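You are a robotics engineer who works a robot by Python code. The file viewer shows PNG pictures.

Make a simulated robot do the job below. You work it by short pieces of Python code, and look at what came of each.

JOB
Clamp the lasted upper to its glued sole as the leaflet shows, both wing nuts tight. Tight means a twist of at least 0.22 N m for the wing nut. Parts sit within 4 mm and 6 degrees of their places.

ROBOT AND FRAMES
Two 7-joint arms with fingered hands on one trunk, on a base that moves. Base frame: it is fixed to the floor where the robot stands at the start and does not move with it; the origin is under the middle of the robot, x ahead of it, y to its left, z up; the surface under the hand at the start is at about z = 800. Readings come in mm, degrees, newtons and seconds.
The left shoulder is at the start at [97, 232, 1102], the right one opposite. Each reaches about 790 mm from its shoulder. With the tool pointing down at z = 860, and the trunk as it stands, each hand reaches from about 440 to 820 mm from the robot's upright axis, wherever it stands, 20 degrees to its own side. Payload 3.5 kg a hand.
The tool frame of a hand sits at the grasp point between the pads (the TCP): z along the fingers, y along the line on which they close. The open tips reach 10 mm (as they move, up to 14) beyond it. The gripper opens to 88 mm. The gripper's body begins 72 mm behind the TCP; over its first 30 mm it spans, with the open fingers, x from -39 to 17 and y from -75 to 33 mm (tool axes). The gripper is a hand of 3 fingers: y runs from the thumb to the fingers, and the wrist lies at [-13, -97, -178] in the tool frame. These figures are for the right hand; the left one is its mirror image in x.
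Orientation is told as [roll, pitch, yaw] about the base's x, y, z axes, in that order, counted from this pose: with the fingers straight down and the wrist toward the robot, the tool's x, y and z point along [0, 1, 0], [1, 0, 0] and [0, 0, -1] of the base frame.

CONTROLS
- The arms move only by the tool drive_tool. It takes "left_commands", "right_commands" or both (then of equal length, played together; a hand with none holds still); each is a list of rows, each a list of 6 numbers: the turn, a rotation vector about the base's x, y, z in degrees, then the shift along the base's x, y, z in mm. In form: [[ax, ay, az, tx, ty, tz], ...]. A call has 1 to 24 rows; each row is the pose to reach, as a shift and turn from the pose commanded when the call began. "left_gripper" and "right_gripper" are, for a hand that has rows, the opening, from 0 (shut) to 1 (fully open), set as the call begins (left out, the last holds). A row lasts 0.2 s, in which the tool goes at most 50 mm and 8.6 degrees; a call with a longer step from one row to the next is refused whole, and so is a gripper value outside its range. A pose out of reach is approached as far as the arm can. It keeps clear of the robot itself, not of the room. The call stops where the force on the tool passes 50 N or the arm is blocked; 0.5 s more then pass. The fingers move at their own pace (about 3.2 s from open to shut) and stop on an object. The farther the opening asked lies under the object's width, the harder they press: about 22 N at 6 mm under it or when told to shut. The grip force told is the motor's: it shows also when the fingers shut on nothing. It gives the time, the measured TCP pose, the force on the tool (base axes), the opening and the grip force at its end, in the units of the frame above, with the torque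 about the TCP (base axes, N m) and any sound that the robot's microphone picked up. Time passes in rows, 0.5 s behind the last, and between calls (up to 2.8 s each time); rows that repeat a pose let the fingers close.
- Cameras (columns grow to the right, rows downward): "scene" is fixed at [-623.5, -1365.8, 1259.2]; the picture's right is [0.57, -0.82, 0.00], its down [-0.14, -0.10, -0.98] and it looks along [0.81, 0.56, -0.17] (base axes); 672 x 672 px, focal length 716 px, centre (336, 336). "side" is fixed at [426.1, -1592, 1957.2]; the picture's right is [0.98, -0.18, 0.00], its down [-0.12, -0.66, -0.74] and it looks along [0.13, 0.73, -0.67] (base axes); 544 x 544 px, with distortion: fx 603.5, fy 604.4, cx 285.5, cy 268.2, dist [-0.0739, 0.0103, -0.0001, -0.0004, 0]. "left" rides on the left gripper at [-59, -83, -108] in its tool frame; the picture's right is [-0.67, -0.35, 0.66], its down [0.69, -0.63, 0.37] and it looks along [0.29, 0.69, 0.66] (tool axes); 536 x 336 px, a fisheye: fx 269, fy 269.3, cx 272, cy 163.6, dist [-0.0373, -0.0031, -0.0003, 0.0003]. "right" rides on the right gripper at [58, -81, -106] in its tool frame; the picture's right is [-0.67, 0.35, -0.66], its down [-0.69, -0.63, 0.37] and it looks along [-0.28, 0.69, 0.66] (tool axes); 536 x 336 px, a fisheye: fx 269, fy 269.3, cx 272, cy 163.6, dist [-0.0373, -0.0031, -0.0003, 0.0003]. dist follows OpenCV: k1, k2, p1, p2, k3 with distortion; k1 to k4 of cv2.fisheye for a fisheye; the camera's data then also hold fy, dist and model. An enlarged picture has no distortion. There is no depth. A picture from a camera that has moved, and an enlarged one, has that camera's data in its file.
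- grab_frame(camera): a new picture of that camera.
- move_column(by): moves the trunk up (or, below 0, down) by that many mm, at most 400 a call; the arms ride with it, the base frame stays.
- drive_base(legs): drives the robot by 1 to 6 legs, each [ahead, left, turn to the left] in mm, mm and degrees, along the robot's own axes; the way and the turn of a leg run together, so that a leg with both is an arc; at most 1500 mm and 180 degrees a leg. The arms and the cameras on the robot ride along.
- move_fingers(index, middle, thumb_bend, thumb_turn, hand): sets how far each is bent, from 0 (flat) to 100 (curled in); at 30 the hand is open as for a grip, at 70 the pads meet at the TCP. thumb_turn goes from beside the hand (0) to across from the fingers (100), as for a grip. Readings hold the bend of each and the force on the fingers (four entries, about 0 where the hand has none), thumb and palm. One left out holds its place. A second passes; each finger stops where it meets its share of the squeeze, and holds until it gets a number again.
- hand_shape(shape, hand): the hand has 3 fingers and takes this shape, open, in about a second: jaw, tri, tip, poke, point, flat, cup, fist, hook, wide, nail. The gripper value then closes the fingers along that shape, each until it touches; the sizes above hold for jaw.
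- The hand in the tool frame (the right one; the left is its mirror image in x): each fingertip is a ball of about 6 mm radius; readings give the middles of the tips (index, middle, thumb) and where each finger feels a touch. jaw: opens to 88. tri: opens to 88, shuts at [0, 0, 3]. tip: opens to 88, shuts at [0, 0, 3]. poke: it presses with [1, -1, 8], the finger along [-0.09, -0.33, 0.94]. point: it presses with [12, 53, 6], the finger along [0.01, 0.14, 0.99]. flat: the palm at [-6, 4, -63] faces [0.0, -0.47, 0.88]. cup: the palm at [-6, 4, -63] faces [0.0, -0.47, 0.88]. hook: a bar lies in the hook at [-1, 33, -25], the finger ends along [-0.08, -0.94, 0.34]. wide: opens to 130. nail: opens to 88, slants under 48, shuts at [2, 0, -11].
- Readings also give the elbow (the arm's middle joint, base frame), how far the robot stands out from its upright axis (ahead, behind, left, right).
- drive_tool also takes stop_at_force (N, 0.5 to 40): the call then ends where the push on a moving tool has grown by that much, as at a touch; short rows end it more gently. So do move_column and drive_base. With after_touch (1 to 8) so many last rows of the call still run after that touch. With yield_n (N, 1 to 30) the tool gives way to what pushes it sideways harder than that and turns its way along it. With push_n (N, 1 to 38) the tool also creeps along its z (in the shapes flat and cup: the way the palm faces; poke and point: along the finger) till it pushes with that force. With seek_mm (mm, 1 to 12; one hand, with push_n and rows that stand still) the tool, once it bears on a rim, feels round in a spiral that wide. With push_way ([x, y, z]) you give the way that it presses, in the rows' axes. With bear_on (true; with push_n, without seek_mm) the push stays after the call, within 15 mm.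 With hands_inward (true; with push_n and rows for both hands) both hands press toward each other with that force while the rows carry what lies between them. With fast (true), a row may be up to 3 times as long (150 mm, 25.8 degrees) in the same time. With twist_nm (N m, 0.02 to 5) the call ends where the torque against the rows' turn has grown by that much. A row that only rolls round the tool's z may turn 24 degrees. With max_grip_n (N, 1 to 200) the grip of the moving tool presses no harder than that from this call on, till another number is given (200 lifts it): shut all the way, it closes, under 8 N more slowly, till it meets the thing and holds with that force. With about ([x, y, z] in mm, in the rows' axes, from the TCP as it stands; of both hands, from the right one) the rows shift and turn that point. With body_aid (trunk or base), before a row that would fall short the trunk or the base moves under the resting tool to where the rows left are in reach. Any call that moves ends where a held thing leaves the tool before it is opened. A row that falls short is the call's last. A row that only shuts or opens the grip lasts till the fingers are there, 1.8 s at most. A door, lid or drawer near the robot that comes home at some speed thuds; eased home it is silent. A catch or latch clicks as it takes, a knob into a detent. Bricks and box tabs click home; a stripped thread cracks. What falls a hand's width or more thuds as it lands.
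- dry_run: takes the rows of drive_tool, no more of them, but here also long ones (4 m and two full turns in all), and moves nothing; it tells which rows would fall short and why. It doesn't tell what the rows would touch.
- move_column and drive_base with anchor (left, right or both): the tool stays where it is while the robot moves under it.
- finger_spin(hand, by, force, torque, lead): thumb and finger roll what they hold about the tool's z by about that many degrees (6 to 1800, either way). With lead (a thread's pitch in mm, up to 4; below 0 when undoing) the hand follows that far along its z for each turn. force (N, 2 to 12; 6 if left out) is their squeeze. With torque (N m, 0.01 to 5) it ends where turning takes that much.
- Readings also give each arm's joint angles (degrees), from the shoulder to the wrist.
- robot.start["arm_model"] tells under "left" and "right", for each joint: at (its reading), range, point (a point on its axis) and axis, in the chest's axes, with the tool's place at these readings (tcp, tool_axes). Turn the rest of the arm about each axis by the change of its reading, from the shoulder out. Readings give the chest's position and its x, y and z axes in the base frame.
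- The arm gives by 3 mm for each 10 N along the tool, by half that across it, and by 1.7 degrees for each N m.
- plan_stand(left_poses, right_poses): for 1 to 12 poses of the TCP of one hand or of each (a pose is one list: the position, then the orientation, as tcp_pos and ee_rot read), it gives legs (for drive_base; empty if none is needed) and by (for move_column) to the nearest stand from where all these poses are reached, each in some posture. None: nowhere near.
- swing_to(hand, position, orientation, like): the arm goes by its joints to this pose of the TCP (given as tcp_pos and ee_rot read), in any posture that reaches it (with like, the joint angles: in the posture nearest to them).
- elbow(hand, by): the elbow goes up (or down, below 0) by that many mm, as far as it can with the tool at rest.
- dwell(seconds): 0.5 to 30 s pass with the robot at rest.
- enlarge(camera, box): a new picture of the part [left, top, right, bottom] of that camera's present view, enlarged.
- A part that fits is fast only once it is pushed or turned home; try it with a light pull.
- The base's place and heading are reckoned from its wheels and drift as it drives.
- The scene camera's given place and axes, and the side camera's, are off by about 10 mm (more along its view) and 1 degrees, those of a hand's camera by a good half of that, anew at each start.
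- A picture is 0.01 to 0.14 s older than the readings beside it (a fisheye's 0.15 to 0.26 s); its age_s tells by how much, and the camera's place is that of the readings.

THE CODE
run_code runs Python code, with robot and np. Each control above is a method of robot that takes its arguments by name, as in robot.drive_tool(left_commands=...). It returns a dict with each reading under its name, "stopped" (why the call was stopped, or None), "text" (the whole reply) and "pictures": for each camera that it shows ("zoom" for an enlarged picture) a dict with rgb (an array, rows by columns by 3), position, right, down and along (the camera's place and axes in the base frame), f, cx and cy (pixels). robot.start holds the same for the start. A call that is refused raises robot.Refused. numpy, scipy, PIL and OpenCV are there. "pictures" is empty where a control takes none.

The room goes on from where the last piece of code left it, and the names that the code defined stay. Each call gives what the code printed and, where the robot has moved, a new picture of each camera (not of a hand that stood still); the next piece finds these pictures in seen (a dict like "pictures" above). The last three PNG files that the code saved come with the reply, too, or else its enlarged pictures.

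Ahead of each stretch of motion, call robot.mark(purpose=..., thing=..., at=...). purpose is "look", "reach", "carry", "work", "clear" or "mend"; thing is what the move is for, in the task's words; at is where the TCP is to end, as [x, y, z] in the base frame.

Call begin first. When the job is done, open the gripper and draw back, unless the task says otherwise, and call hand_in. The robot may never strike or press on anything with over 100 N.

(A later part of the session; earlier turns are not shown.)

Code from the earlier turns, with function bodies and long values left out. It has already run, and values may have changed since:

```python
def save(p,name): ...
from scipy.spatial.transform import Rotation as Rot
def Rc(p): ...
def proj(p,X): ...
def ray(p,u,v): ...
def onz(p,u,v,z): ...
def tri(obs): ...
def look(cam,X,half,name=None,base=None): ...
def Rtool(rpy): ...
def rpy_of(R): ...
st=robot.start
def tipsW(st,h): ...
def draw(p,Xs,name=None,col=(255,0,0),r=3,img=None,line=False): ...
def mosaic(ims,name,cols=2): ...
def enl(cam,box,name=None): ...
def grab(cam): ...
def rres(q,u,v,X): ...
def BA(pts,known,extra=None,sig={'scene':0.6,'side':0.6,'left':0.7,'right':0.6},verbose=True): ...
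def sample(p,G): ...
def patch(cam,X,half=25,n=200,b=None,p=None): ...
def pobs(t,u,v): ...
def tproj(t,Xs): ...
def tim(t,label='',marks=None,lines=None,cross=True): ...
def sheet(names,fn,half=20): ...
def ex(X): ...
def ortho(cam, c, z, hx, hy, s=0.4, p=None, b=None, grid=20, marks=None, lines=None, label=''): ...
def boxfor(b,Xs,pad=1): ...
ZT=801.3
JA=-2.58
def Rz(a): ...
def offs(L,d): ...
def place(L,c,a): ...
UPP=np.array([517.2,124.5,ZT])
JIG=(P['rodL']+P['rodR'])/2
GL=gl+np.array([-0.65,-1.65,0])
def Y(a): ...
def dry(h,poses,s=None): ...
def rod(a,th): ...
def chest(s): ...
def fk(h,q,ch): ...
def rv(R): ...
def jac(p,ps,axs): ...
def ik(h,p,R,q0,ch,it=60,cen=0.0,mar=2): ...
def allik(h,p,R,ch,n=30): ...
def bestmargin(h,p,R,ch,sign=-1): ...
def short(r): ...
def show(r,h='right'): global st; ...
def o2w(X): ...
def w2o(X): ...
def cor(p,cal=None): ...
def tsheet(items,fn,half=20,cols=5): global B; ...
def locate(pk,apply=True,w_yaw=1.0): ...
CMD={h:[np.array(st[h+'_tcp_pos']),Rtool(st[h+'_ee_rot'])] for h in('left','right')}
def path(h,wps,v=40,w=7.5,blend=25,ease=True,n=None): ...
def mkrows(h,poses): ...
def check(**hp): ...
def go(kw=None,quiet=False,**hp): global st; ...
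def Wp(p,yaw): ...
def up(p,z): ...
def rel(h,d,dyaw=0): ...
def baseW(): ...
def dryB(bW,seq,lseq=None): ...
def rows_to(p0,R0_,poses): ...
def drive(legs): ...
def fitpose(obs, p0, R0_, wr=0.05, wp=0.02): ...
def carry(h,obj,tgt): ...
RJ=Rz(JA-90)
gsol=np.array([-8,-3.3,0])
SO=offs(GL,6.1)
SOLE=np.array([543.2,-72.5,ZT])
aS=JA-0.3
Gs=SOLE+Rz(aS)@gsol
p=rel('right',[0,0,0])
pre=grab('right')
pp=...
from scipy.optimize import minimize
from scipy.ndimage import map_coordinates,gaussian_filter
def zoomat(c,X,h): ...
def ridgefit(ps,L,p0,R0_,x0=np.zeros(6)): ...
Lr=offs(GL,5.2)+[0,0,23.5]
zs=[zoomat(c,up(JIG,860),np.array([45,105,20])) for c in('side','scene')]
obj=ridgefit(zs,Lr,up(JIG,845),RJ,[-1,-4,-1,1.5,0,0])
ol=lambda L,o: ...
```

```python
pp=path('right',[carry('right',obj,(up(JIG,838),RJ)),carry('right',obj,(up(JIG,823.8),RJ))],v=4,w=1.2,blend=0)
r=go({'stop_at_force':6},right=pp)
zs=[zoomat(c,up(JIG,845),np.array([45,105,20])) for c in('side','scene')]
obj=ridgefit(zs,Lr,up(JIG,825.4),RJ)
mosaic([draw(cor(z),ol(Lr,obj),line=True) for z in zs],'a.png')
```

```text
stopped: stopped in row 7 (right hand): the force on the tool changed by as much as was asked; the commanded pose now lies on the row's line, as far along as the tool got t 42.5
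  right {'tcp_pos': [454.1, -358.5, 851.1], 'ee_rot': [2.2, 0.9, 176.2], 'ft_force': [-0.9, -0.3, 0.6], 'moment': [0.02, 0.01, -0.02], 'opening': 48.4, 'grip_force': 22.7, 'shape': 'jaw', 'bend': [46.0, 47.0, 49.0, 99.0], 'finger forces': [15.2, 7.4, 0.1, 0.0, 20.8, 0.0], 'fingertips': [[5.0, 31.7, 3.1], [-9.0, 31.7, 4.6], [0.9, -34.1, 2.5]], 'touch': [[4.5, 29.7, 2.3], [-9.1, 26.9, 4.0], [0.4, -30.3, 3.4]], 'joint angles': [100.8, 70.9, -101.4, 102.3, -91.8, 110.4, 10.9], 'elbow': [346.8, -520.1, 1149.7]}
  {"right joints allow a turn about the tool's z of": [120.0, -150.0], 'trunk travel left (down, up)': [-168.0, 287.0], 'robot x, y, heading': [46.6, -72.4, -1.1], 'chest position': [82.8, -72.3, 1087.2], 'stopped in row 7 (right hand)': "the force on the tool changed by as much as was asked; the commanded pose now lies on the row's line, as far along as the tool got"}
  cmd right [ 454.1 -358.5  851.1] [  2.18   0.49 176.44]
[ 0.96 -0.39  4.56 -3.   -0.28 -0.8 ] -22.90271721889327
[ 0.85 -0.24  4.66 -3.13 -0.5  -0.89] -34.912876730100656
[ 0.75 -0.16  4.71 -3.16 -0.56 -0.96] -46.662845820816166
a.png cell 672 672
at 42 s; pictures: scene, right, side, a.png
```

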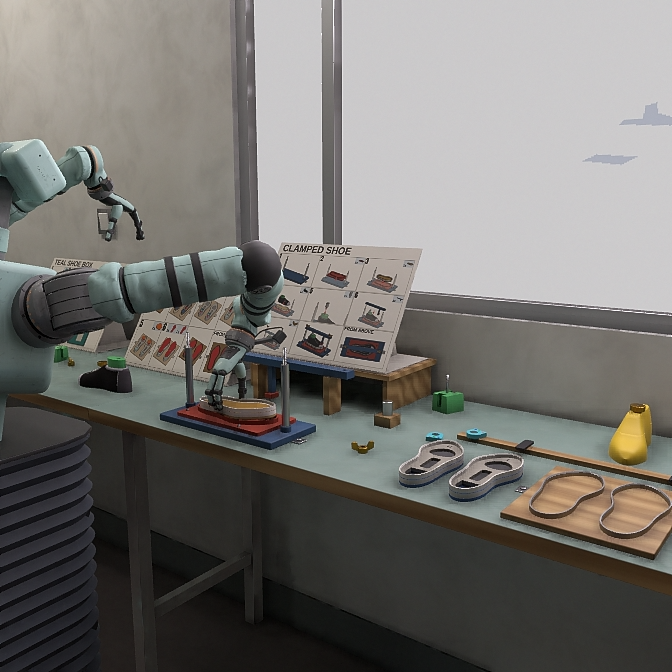

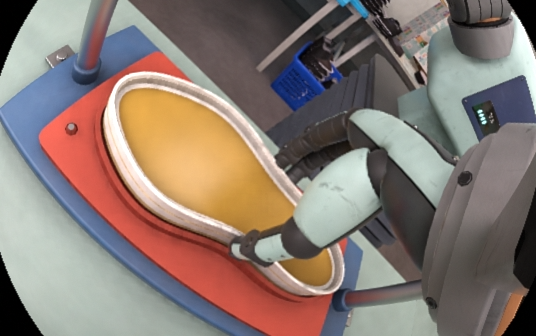

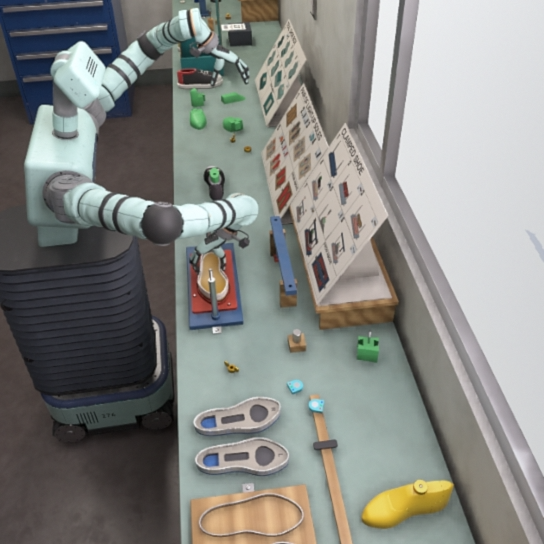

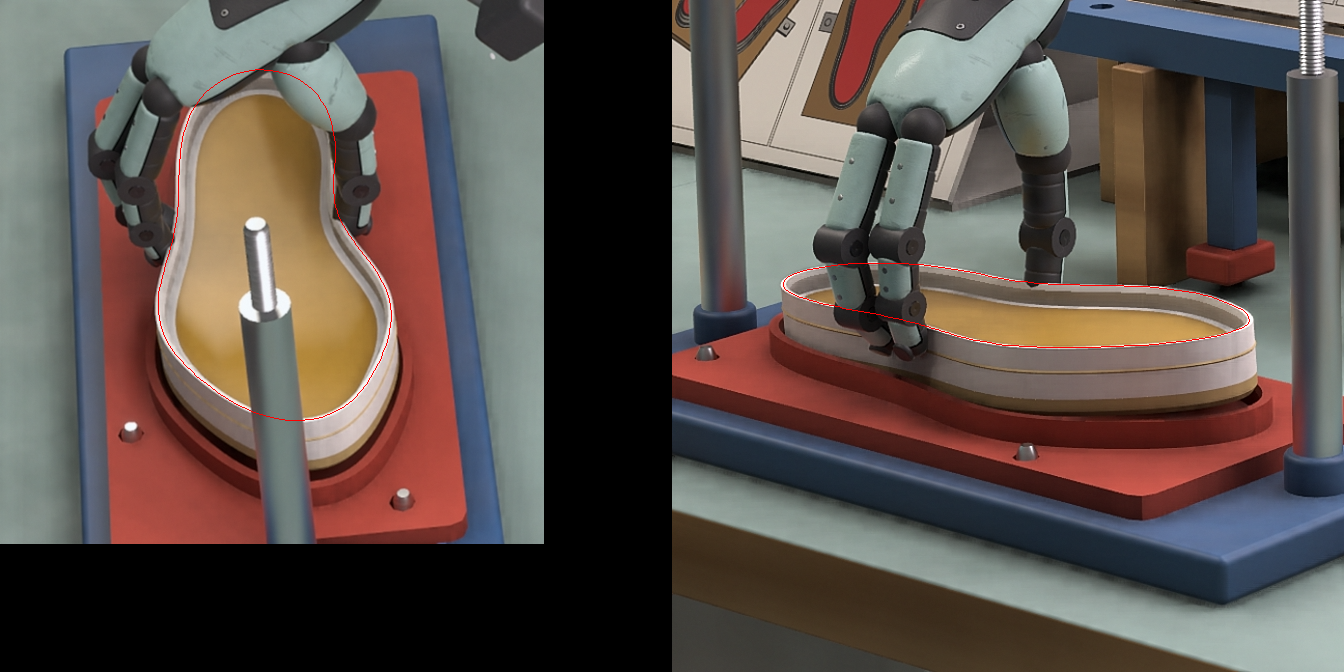

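```python
rimo=place(offs(GL,10.85),up(JIG,834.3),JA-90);rimi=place(offs(GL,7.85),up(JIG,834.3),JA-90)
X=JIG+RJ@[55,0,18]
mosaic([tim(patch(c,X,60,700),c,lines=[rimo] if c!='right' else None,cross=False) for c in('side','scene','right')]+[enl('right',[200,180,370,336])],'a.png')
```

```text
a.png cell 700 700
at 42 s; pictures: a.png
```

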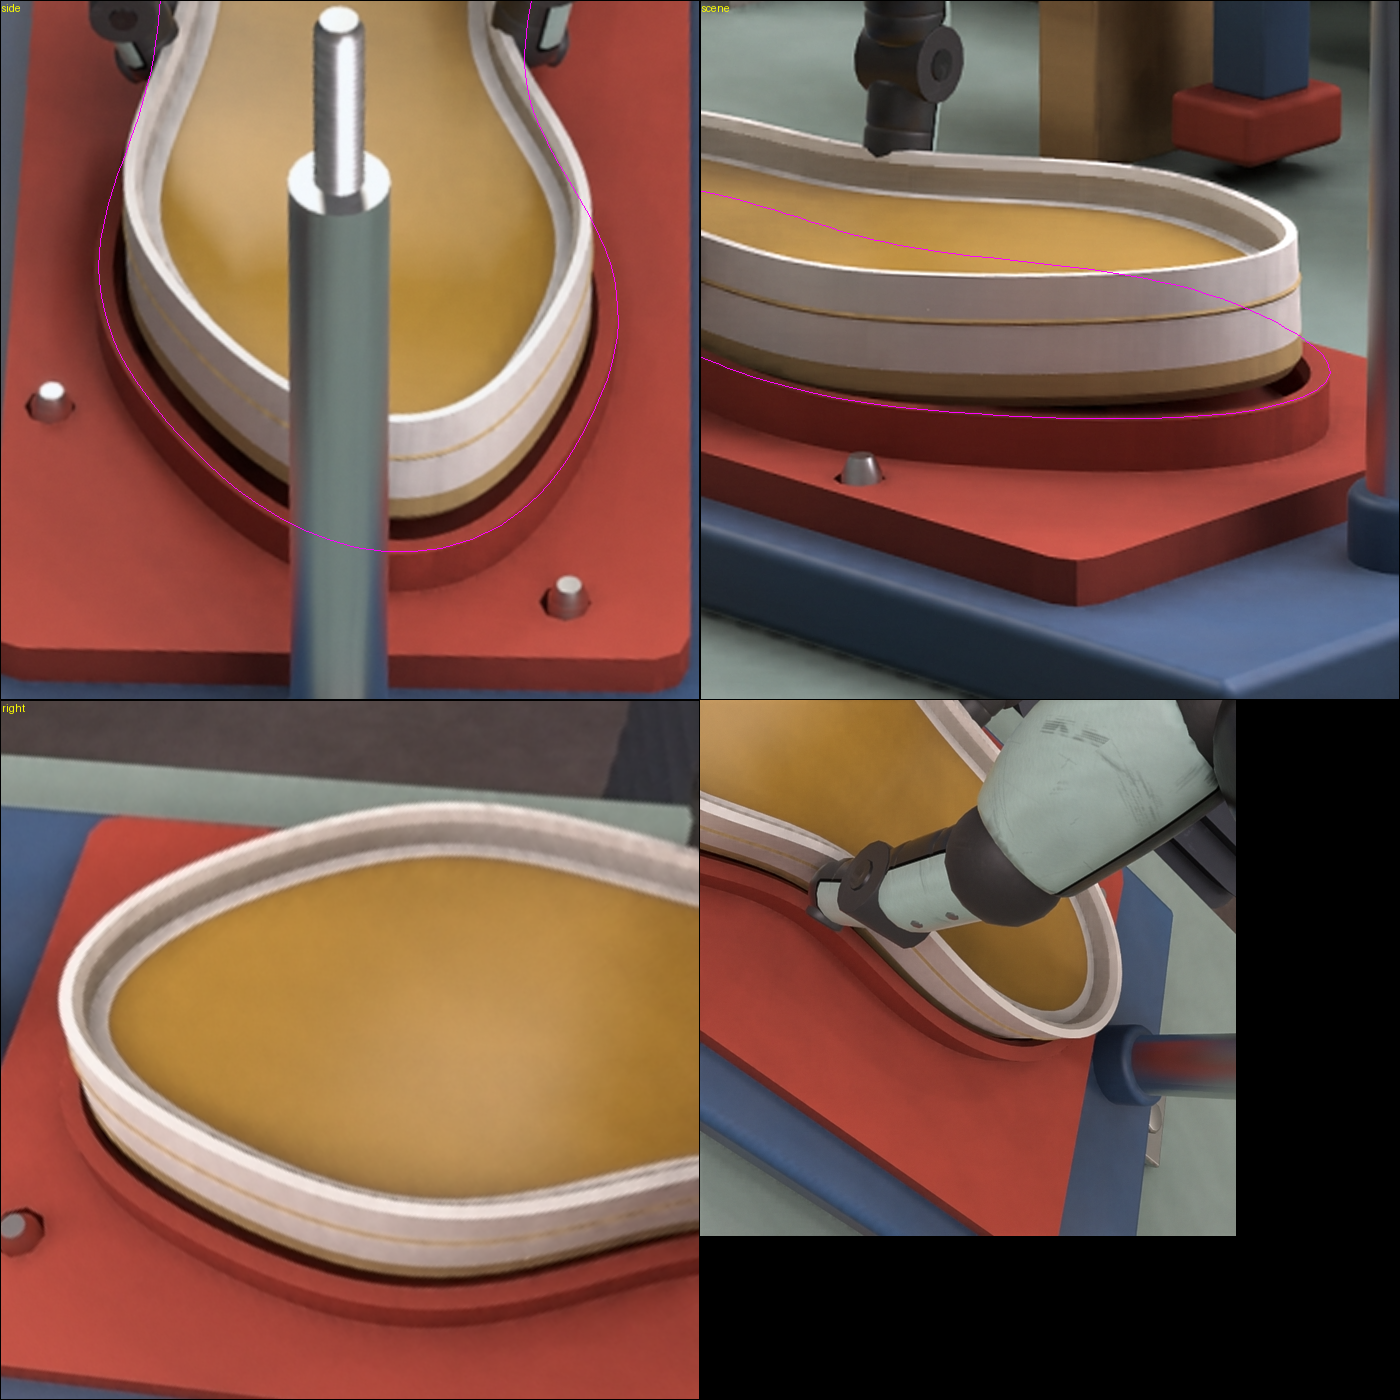

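```python
pp=path('right',[carry('right',obj,(up(JIG,824.6)+[0.2,0.2,0],RJ))],v=2,w=1.0,blend=0)
r=go({'stop_at_force':6},right=pp)
zs=[zoomat(c,up(JIG,845),np.array([45,105,20])) for c in('side','scene')]
obj=ridgefit(zs,Lr,up(JIG,825.4),RJ)
mosaic([draw(cor(z),ol(Lr,obj),line=True) for z in zs],'a.png')
```

```text
stopped: None t 43.8
  right {'tcp_pos': [452.2, -358.4, 847.1], 'ee_rot': [-0.6, 0.2, 176.9], 'ft_force': [0.4, 0.8, 2.2], 'moment': [0.03, -0.01, -0.02], 'opening': 47.7, 'grip_force': 21.6, 'shape': 'jaw', 'bend': [46.0, 48.0, 50.0, 99.0], 'finger forces': [13.5, 7.0, 0.0, 0.1, 21.7, 0.0], 'fingertips': [[5.0, 31.7, 3.1], [-9.1, 29.9, 4.9], [0.9, -34.1, 2.5]], 'touch': [[5.2, 29.5, 3.1], [-9.2, 27.6, 3.8], [2.0, -30.8, 3.0]], 'joint angles': [99.5, 71.7, -101.0, 101.7, -90.6, 109.6, 7.7], 'elbow': [343.6, -521.1, 1147.0]}
  {"right joints allow a turn about the tool's z of": [120.0, -150.0], 'trunk travel left (down, up)': [-168.0, 287.0], 'robot x, y, heading': [46.6, -72.4, -1.1], 'chest position': [83.3, -72.4, 1087.3]}
  cmd right [ 453.52 -359.34  846.37] [ -0.96  -0.19 177.39]
[ 0.62 -0.64 -0.76 -0.06  0.22 -0.93] -23.743767121749073
[ 0.51 -0.59 -0.69 -0.07  0.12 -0.98] -37.622620873984694
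[ 0.42 -0.6  -0.64 -0.05  0.07 -0.95] -51.143474889861935
a.png cell 672 672
at 44 s; pictures: scene, right, side, a.png
```

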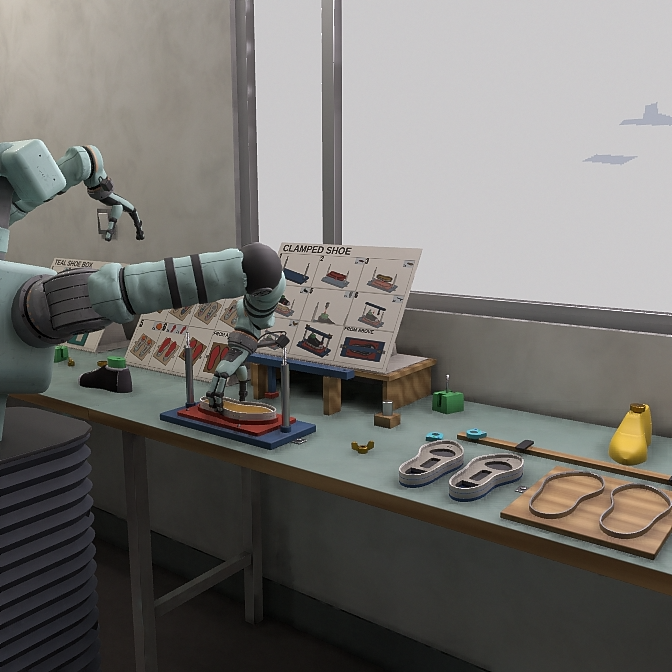

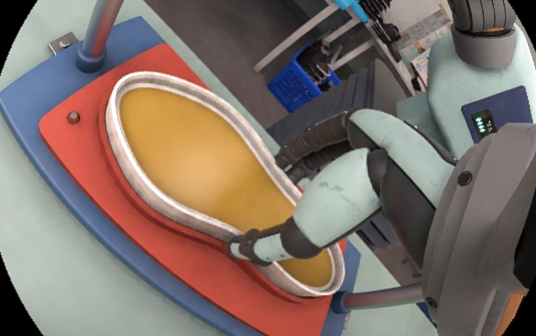

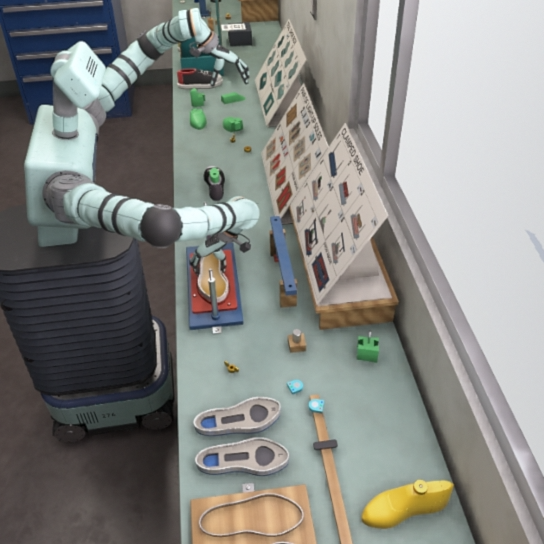

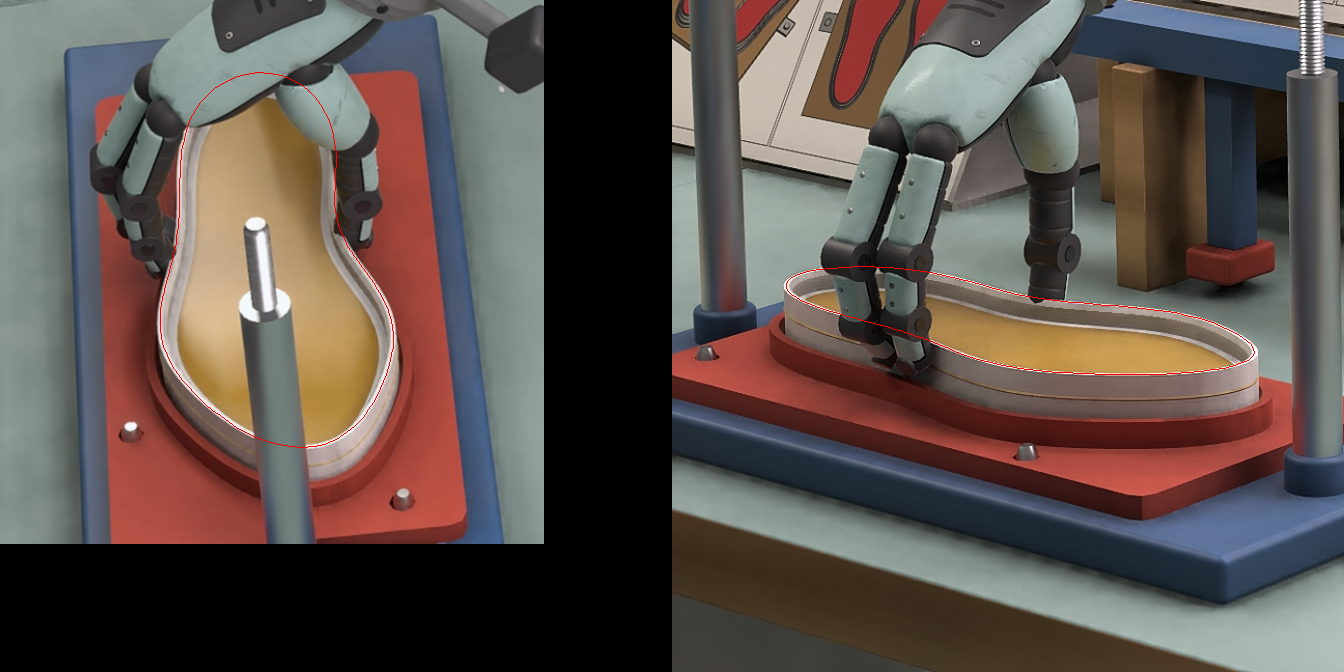

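```python
SOLE_J=obj
RU=Rz(JA+90)
UO=offs(GL,2.0)
def sect(x,ws): 
    a=[[x,wl,z] for z,wl,wr in ws]+[[x,wr,z] for z,wl,wr in ws[::-1]];return np.array(a,float)@RU.T+UPP
L=[ol(UO,(UPP,RU)),sect(-12,[(0,21.5,-28.3),(25,20.5,-27),(45,16,-21),(60,8,-11)])]
mosaic([tim(patch(c,[517,120,840],105,640),c,lines=L,cross=False) for c in ['side','scene','left']]+[enl("scene",[268,285,300,317])],'a.png',2)
```

```text
a.png cell 672 672
at 44 s; pictures: a.png
```

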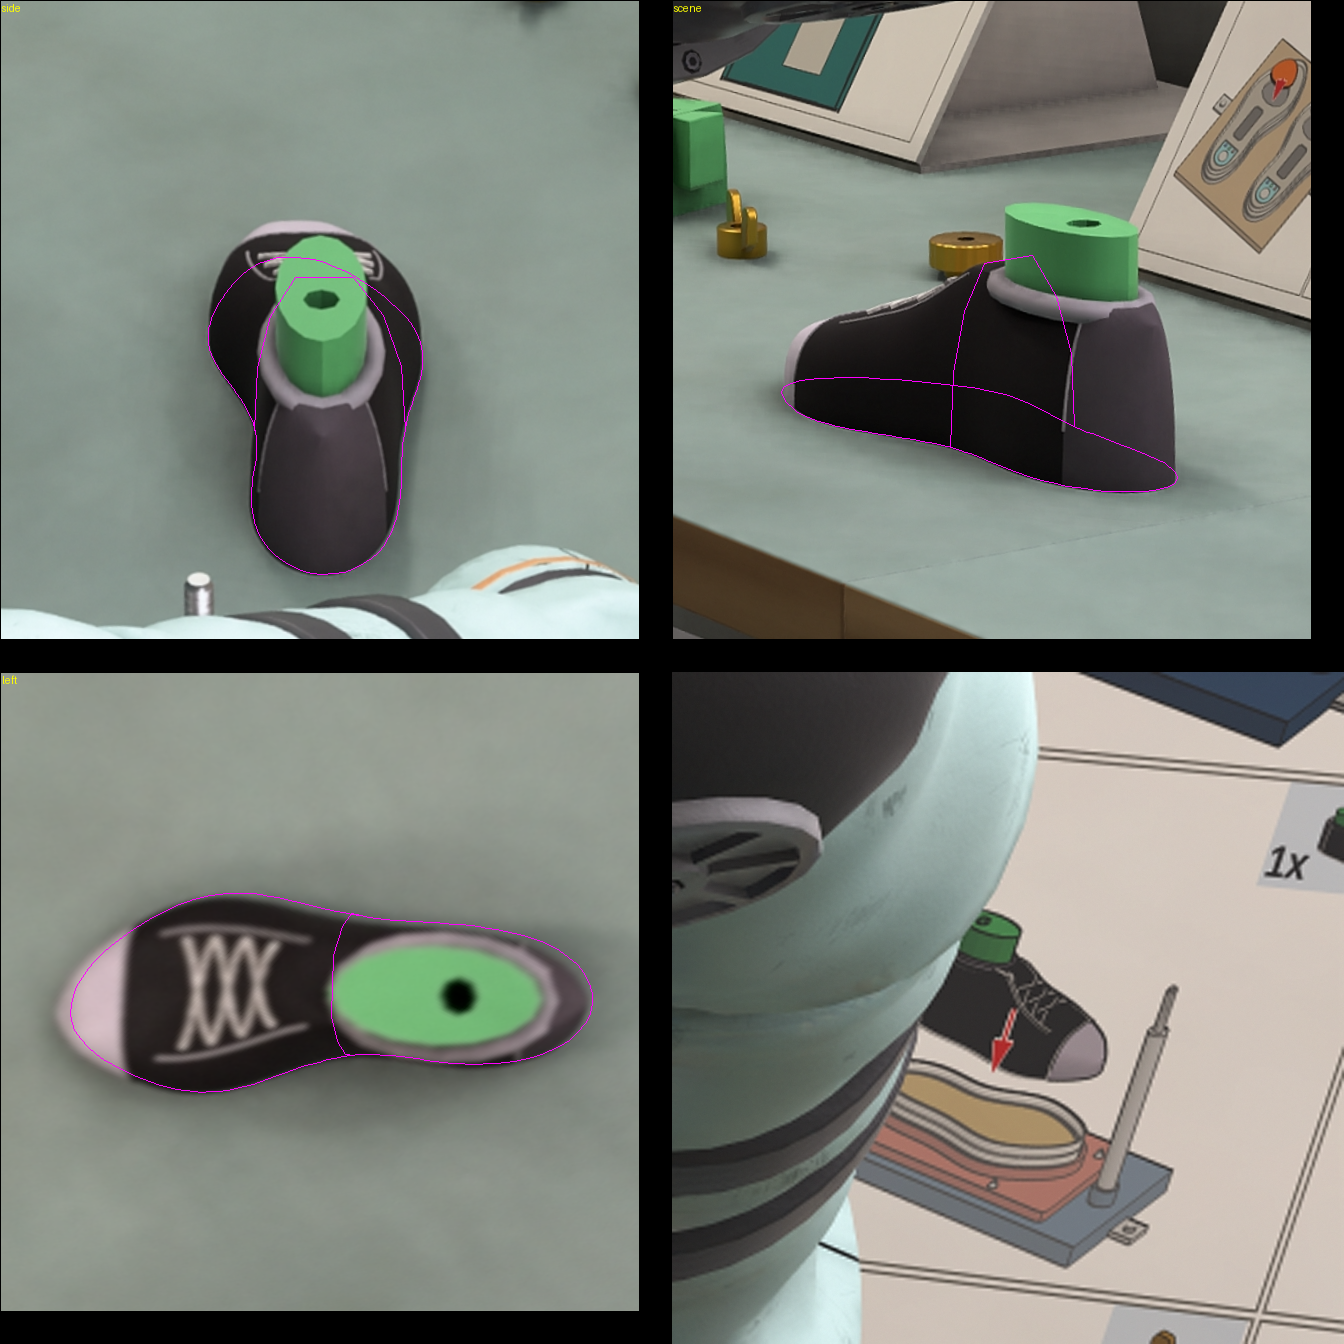

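```python
gup=np.array([-10,-3.3,0]);Gu=UPP+RU@gup;print(Gu)
robot.mark(purpose="clear",thing="glued sole",at=list(CMD['right'][0]+[0,0,25]))
r=go({'right_gripper':0.82},right=[rel('right',[0,0,.5]),rel('right',[0,0,1]),rel('right',[0,0,1.5]),rel('right',[0,0,3]),rel('right',[0,0,10]),rel('right',[0,0,25])])
pp=path('right',[Wp([460,-345,1005],-160),Wp([475,-225,1045],-125),Wp([505,-20,1010],-62),Wp(up(Gu,950),-14),Wp(up(Gu,905),JA)],v=45,w=8.2,blend=20,n=24)
pl=path('left',[Wp([585,330,1100],-10),Wp([605,397,930],-20.5)],n=14);pl=pl+[pl[-1]]*10
print(max(np.degrees(np.linalg.norm(rv(pp[i+1][1]@pp[i][1].T))) for i in range(23)),max(np.linalg.norm(pp[i+1][0]-pp[i][0]) for i in range(23)))
if not r['stopped'] and check(right=pp,left=pl):
    robot.mark(purpose="reach",thing="lasted upper",at=list(w2o(up(Gu,828))))
    r=go({'left_gripper':0.42},right=pp,left=pl)
    tsheet([(n,c) for c in('side','scene') for n in('r0','r1','r2','l0','l2','lasthole','nutL')],'a.png',cols=7);print(o2w(st['right_tcp_pos']))
```

```text
[520.05 114.36 801.3 ]
stopped: None t 46.3
  right {'tcp_pos': [451.6, -359.1, 870.8], 'ee_rot': [-0.7, 0.1, 177.2], 'ft_force': [0.5, -0.3, -0.7], 'moment': [0.02, 0.01, 0.03], 'opening': 72.4, 'grip_force': 0.1, 'shape': 'jaw', 'bend': [37.0, 38.0, 37.0, 98.0], 'finger forces': [0.1, 0.0, 0.1, 0.0, 0.1, 0.0], 'fingertips': [[5.1, 42.1, 4.2], [-9.4, 41.8, 4.0], [-0.5, -43.5, 3.1]], 'joint angles': [102.5, 73.4, -100.7, 103.0, -90.6, 113.3, 6.4], 'elbow': [339.3, -523.5, 1156.9]}
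  {"right joints allow a turn about the tool's z of": [120.0, -140.0], 'trunk travel left (down, up)': [-168.0, 287.0], 'robot x, y, heading': [46.6, -72.4, -1.1], 'chest position': [83.1, -72.5, 1087.3]}
  cmd right [ 453.52 -359.34  871.37] [ -0.96  -0.19 177.39]
7.909421184631332 43.40464444691911
24 rows; right hand would fall short: row 19 (row 19: the arm would meet the robot's body; short by 21.0 mm and 7.0 degrees; another posture of the arm reaches the last pose; with body_aid the robot looks for a place from which the rows are in reach)
left fingertips at the last pose, as now bent (base frame): [[657.0, 367.0, 931.0], [663.0, 379.0, 930.0], [566.0, 407.0, 931.0]]
right fingertips at the last
at 46 s; pictures: scene, right, side
```

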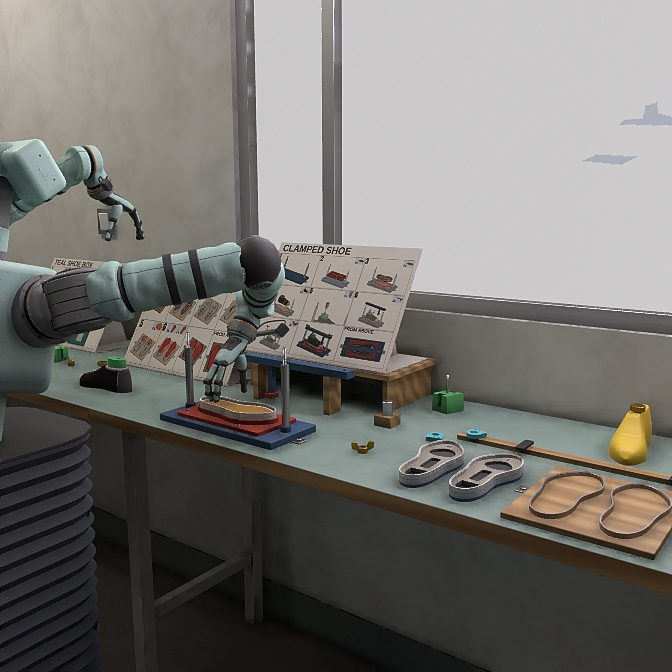

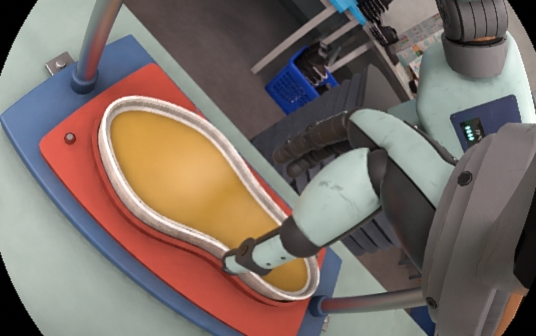

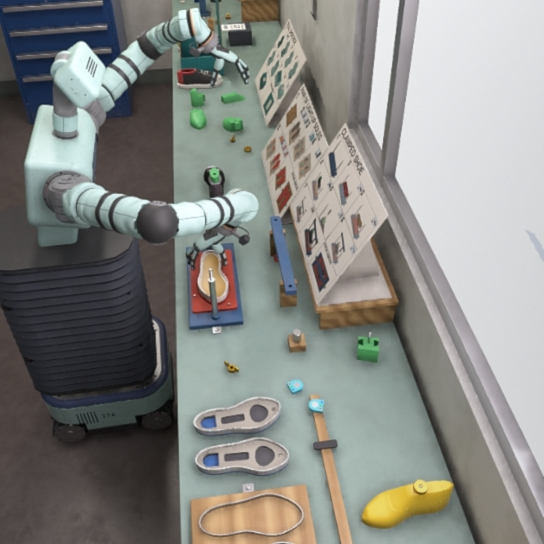

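```python
def steps(pp,h='right'):
    a=[CMD[h]]+list(pp);return max(np.degrees(np.linalg.norm(rv(a[i+1][1]@a[i][1].T))) for i in range(len(pp))),max(np.linalg.norm(a[i+1][0]-a[i][0]) for i in range(len(pp)))
pp=path('right',[Wp([460,-345,1005],-157),Wp([480,-225,1045],-100),Wp([510,-30,1010],-36),Wp(up(Gu,950),-8),Wp(up(Gu,905),JA)],v=45,w=8.2,blend=20,n=24)
print(steps(pp),steps(pl,'left'))
if check(right=pp,left=pl):
    robot.mark(purpose="reach",thing="lasted upper",at=list(w2o(up(Gu,828))))
    r=go({'left_gripper':0.42},right=pp,left=pl)
    tsheet([(n,c) for c in('side','scene') for n in('r0','r1','r2','l0','l2','lasthole','nutL')],'a.png',cols=7);print(o2w(st['right_tcp_pos']))
```

```text
(np.float64(7.932472688438871), np.float64(43.509936601049574)) (np.float64(1.847208236059414), np.float64(32.33807966790876))
24 rows; every row is in reach
left fingertips at the last pose, as now bent (base frame): [[657.0, 367.0, 931.0], [663.0, 379.0, 930.0], [566.0, 407.0, 931.0]]
right fingertips at the last pose, as now bent (base frame): [[565.0, 108.0, 900.0], [564.0, 94.0, 901.0], [480.0, 108.0, 901.0]]
stopped: None t 52.7
  left {'tcp_pos': [611.9, 389.1, 933.0], 'ee_rot': [-0.2, -0.1, -21.6], 'ft_force': [0.4, -1.1, 0.1], 'moment': [-0.03, 0.0, 0.02], 'opening': 34.9, 'grip_force': 0.1, 'shape': 'jaw', 'bend': [53.0, 53.0, 54.0, 100.0], 'finger forces': [0.1, 0.0, 0.1, 0.1, 0.0, 0.0], 'fingertips': [[-4.6, 24.2, 4.0], [9.3, 24.1, 4.4], [0.0, -24.5, 3.1]], 'joint angles': [50.1, 94.1, -36.4, 86.0, 122.7, -62.6, 1.1], 'elbow': [235.6, 450.6, 1116.2]}
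  right {'tcp_pos': [520.7, 104.7, 903.5], 'ee_rot': [0.0, 0.6, -3.6], 'ft_force': [0.1, 1.2, 0.0], 'moment': [-0.02, 0.01, 0.0], 'opening': 72.4, 'grip_force': 0.0, 'shape': 'jaw', 'bend': [37.0, 38.0, 37.0, 98.0], 'finger forces': [0.0, 0.0, 0.0, 0.1, 0.0, 0.1], 'fingertips': [[5.1, 42.1, 4.2], [-9.4, 41.8, 4.0], [-0.5, -43.5, 3.1]], 'joint angles': [122.2, 5.1, -92.1, 77.9, -135.6, 93.4, -102.1], 'elbow': [402.2, -178.1, 1166.6]}
  {"left joints allow a turn about the tool's z of": [80.0, -120.0], "right joints allow a turn about the tool's z of": [0.0, -70.0], 'trunk travel left (down, up)': [-168.0, 287.0], 'robot x, y, heading': [46.6, -72.4, -1.1], 'chest position': [83.7, -70.6, 1085.3]}
  cmd right [524.45 105.67 905.59] [ 0.    0.   -3.51]
  cmd left [614.   386.89 930.59] [  0.     0.   -21.43]
a.png cell 200 200
[516.31 113.33 902.91]
at 53 s; pictures: scene, right, left, side, a.png
```

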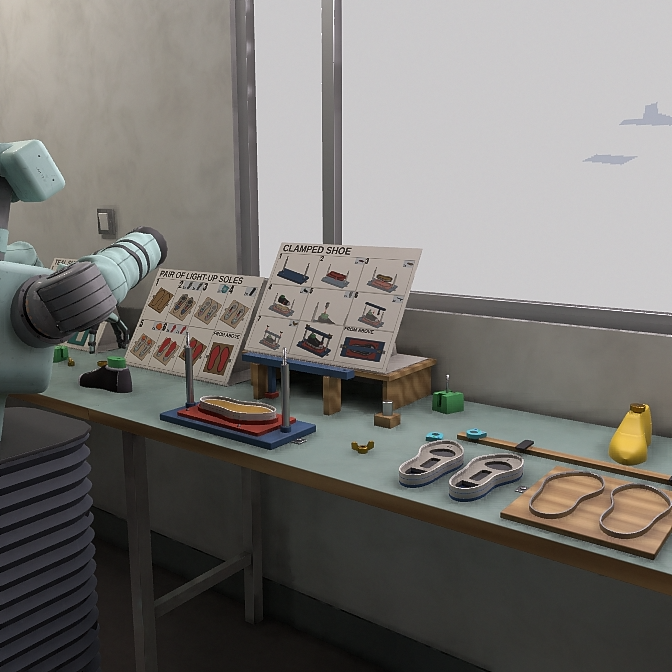

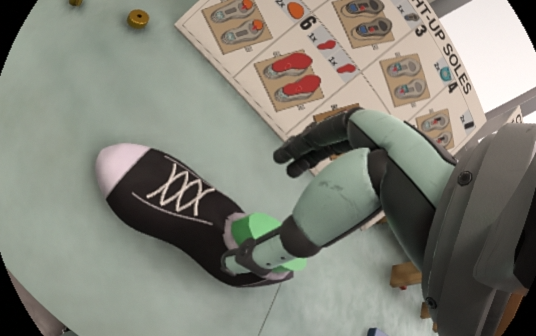

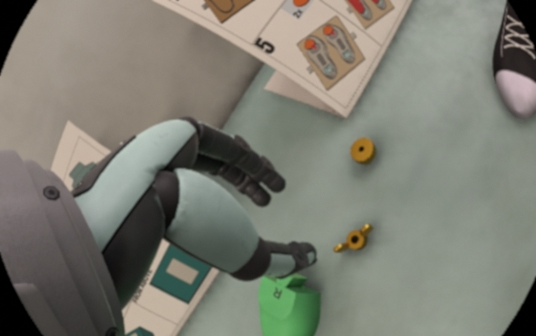

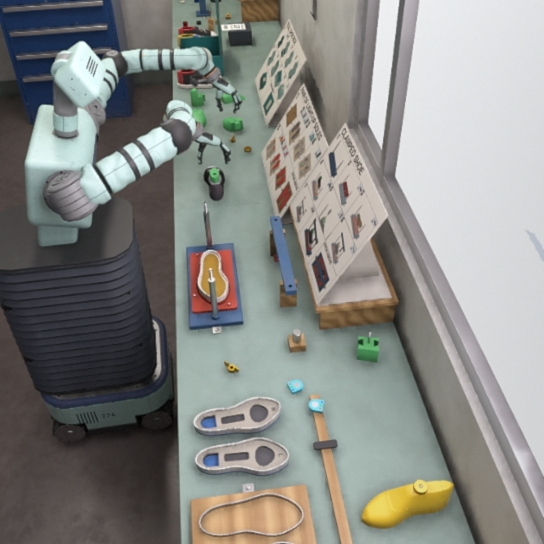

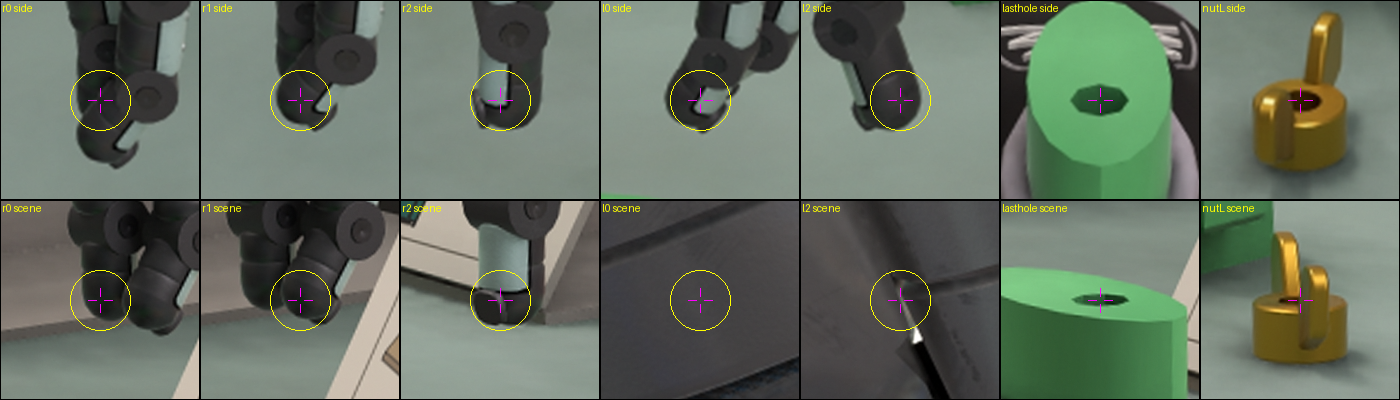

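```python
r=go(right=path('right',[rel('right',[2.7,1.4,-60])],v=22),quiet=True)
r=go({'stop_at_force':4},right=path('right',[rel('right',[0,0,-15.7])],v=5,ease=False))
mosaic([tim(patch(c,[517,115,850],70,500),c,lines=[ol(UO,(UPP,RU))],cross=False) for c in ['side','scene','right']],'a.png',3);print(o2w(st['right_tcp_pos']))
```

```text
stopped: None t 55.0
  right {'tcp_pos': [526.9, 106.0, 827.5], 'ee_rot': [0.3, 0.2, -3.7], 'ft_force': [0.0, 0.1, 0.7], 'moment': [-0.03, -0.01, -0.03], 'opening': 72.4, 'grip_force': 0.0, 'shape': 'jaw', 'bend': [37.0, 38.0, 37.0, 98.0], 'finger forces': [0.0, 0.0, 0.0, 0.0, 0.0, 0.1], 'fingertips': [[5.1, 42.1, 4.2], [-9.4, 41.8, 4.0], [-0.5, -43.5, 3.1]], 'joint angles': [114.9, 0.1, -97.6, 74.0, -140.0, 87.9, -96.3], 'elbow': [407.4, -169.9, 1118.8]}
  {"right joints allow a turn about the tool's z of": [0.0, -70.0], 'trunk travel left (down, up)': [-168.0, 287.0], 'robot x, y, heading': [46.6, -72.4, -1.1], 'chest position': [83.8, -70.4, 1085.2]}
  cmd right [527.15 107.07 829.89] [ 0.    0.   -3.51]
a.png cell 500 500
[522.49 114.73 826.91]
at 55 s; pictures: scene, right, side, a.png
```

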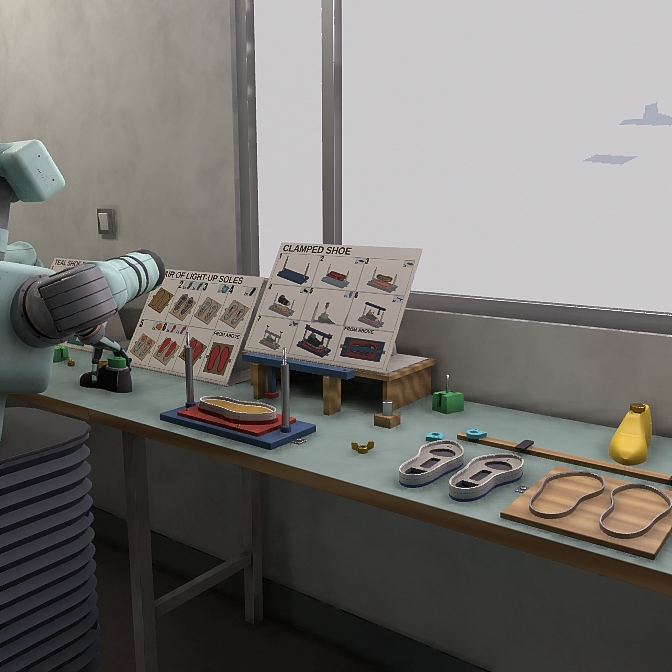

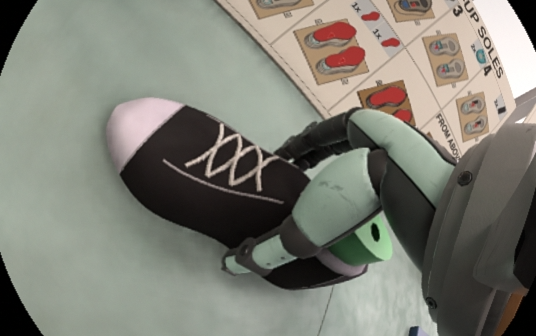

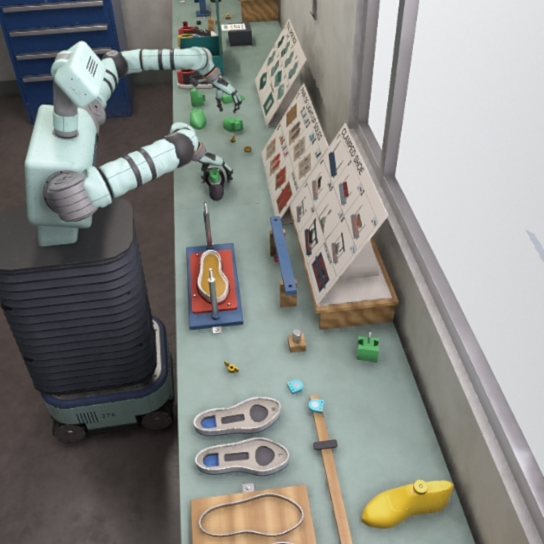

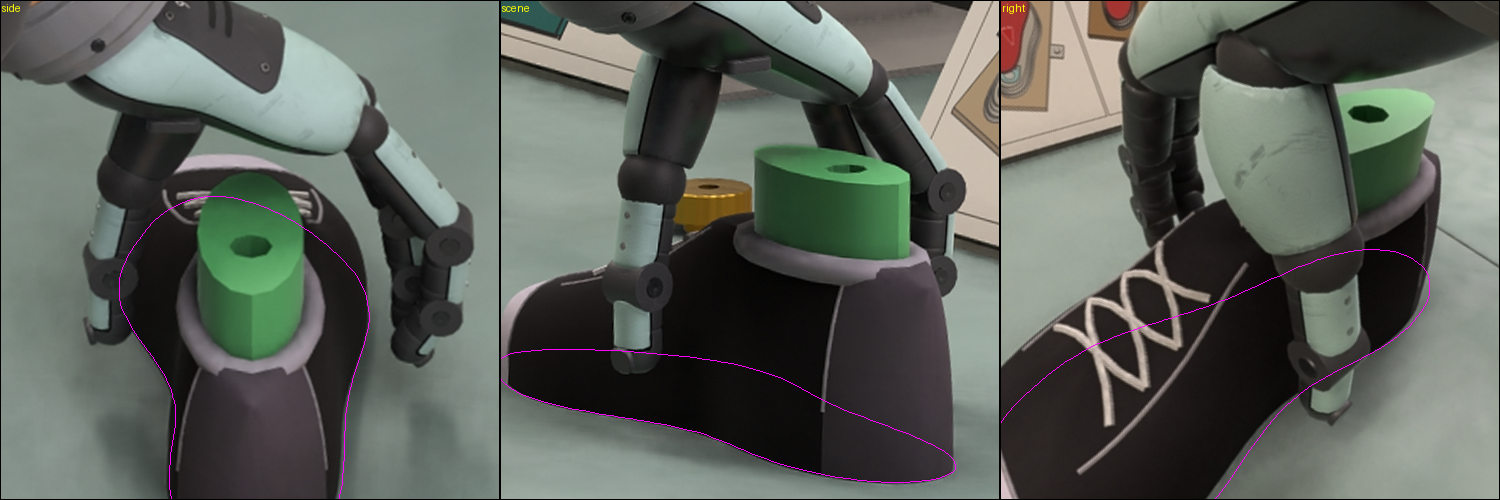

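```python
p=rel('right',[-2,0,0])
r=go({'right_gripper':0.0},right=[p,p,p])
pre=grab('right')
if st['right_grip_force']>15:
    robot.mark(purpose="carry",thing="lasted upper",at=list(w2o([457,-355,865])))
    r=go(right=path('right',[rel('right',[0,0,35])],v=14))
mosaic([pre,grab('right')]+[tim(patch(c,[517,115,880],90,536),c,lines=[ol(UO,(UPP+[0,0,35],RU))],cross=False) for c in ['side','scene']],'a.png',2)
```

```text
stopped: None t 56.1
  right {'tcp_pos': [523.7, 106.5, 827.3], 'ee_rot': [0.1, 0.1, -3.7], 'ft_force': [0.1, -0.5, -0.1], 'mean force': [0.12, 0.2, 0.07], 'moment': [0.0, 0.0, -0.03], 'opening': 50.4, 'grip_force': 0.2, 'shape': 'jaw', 'bend': [47.0, 49.0, 46.0, 100.0], 'finger forces': [0.0, 0.5, 0.0, 0.0, 0.0, 0.1], 'fingertips': [[4.5, 31.7, 4.2], [-8.1, 29.1, 3.5], [-0.4, -32.3, 2.8]], 'touch': [None, [-9.1, 23.6, 4.0], None], 'joint angles': [115.0, 0.2, -97.7, 74.5, -140.1, 88.1, -95.9], 'elbow': [407.4, -169.9, 1118.8]}
  {"right joints allow a turn about the tool's z of": [0.0, -70.0], 'trunk travel left (down, up)': [-168.0, 287.0], 'robot x, y, heading': [46.6, -72.4, -1.1], 'chest position': [83.8, -70.4, 1085.3]}
  cmd right [525.15 107.07 829.89] [ 0.    0.   -3.51]
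a.png cell 536 536
at 56 s; pictures: scene, right, side, a.png
```

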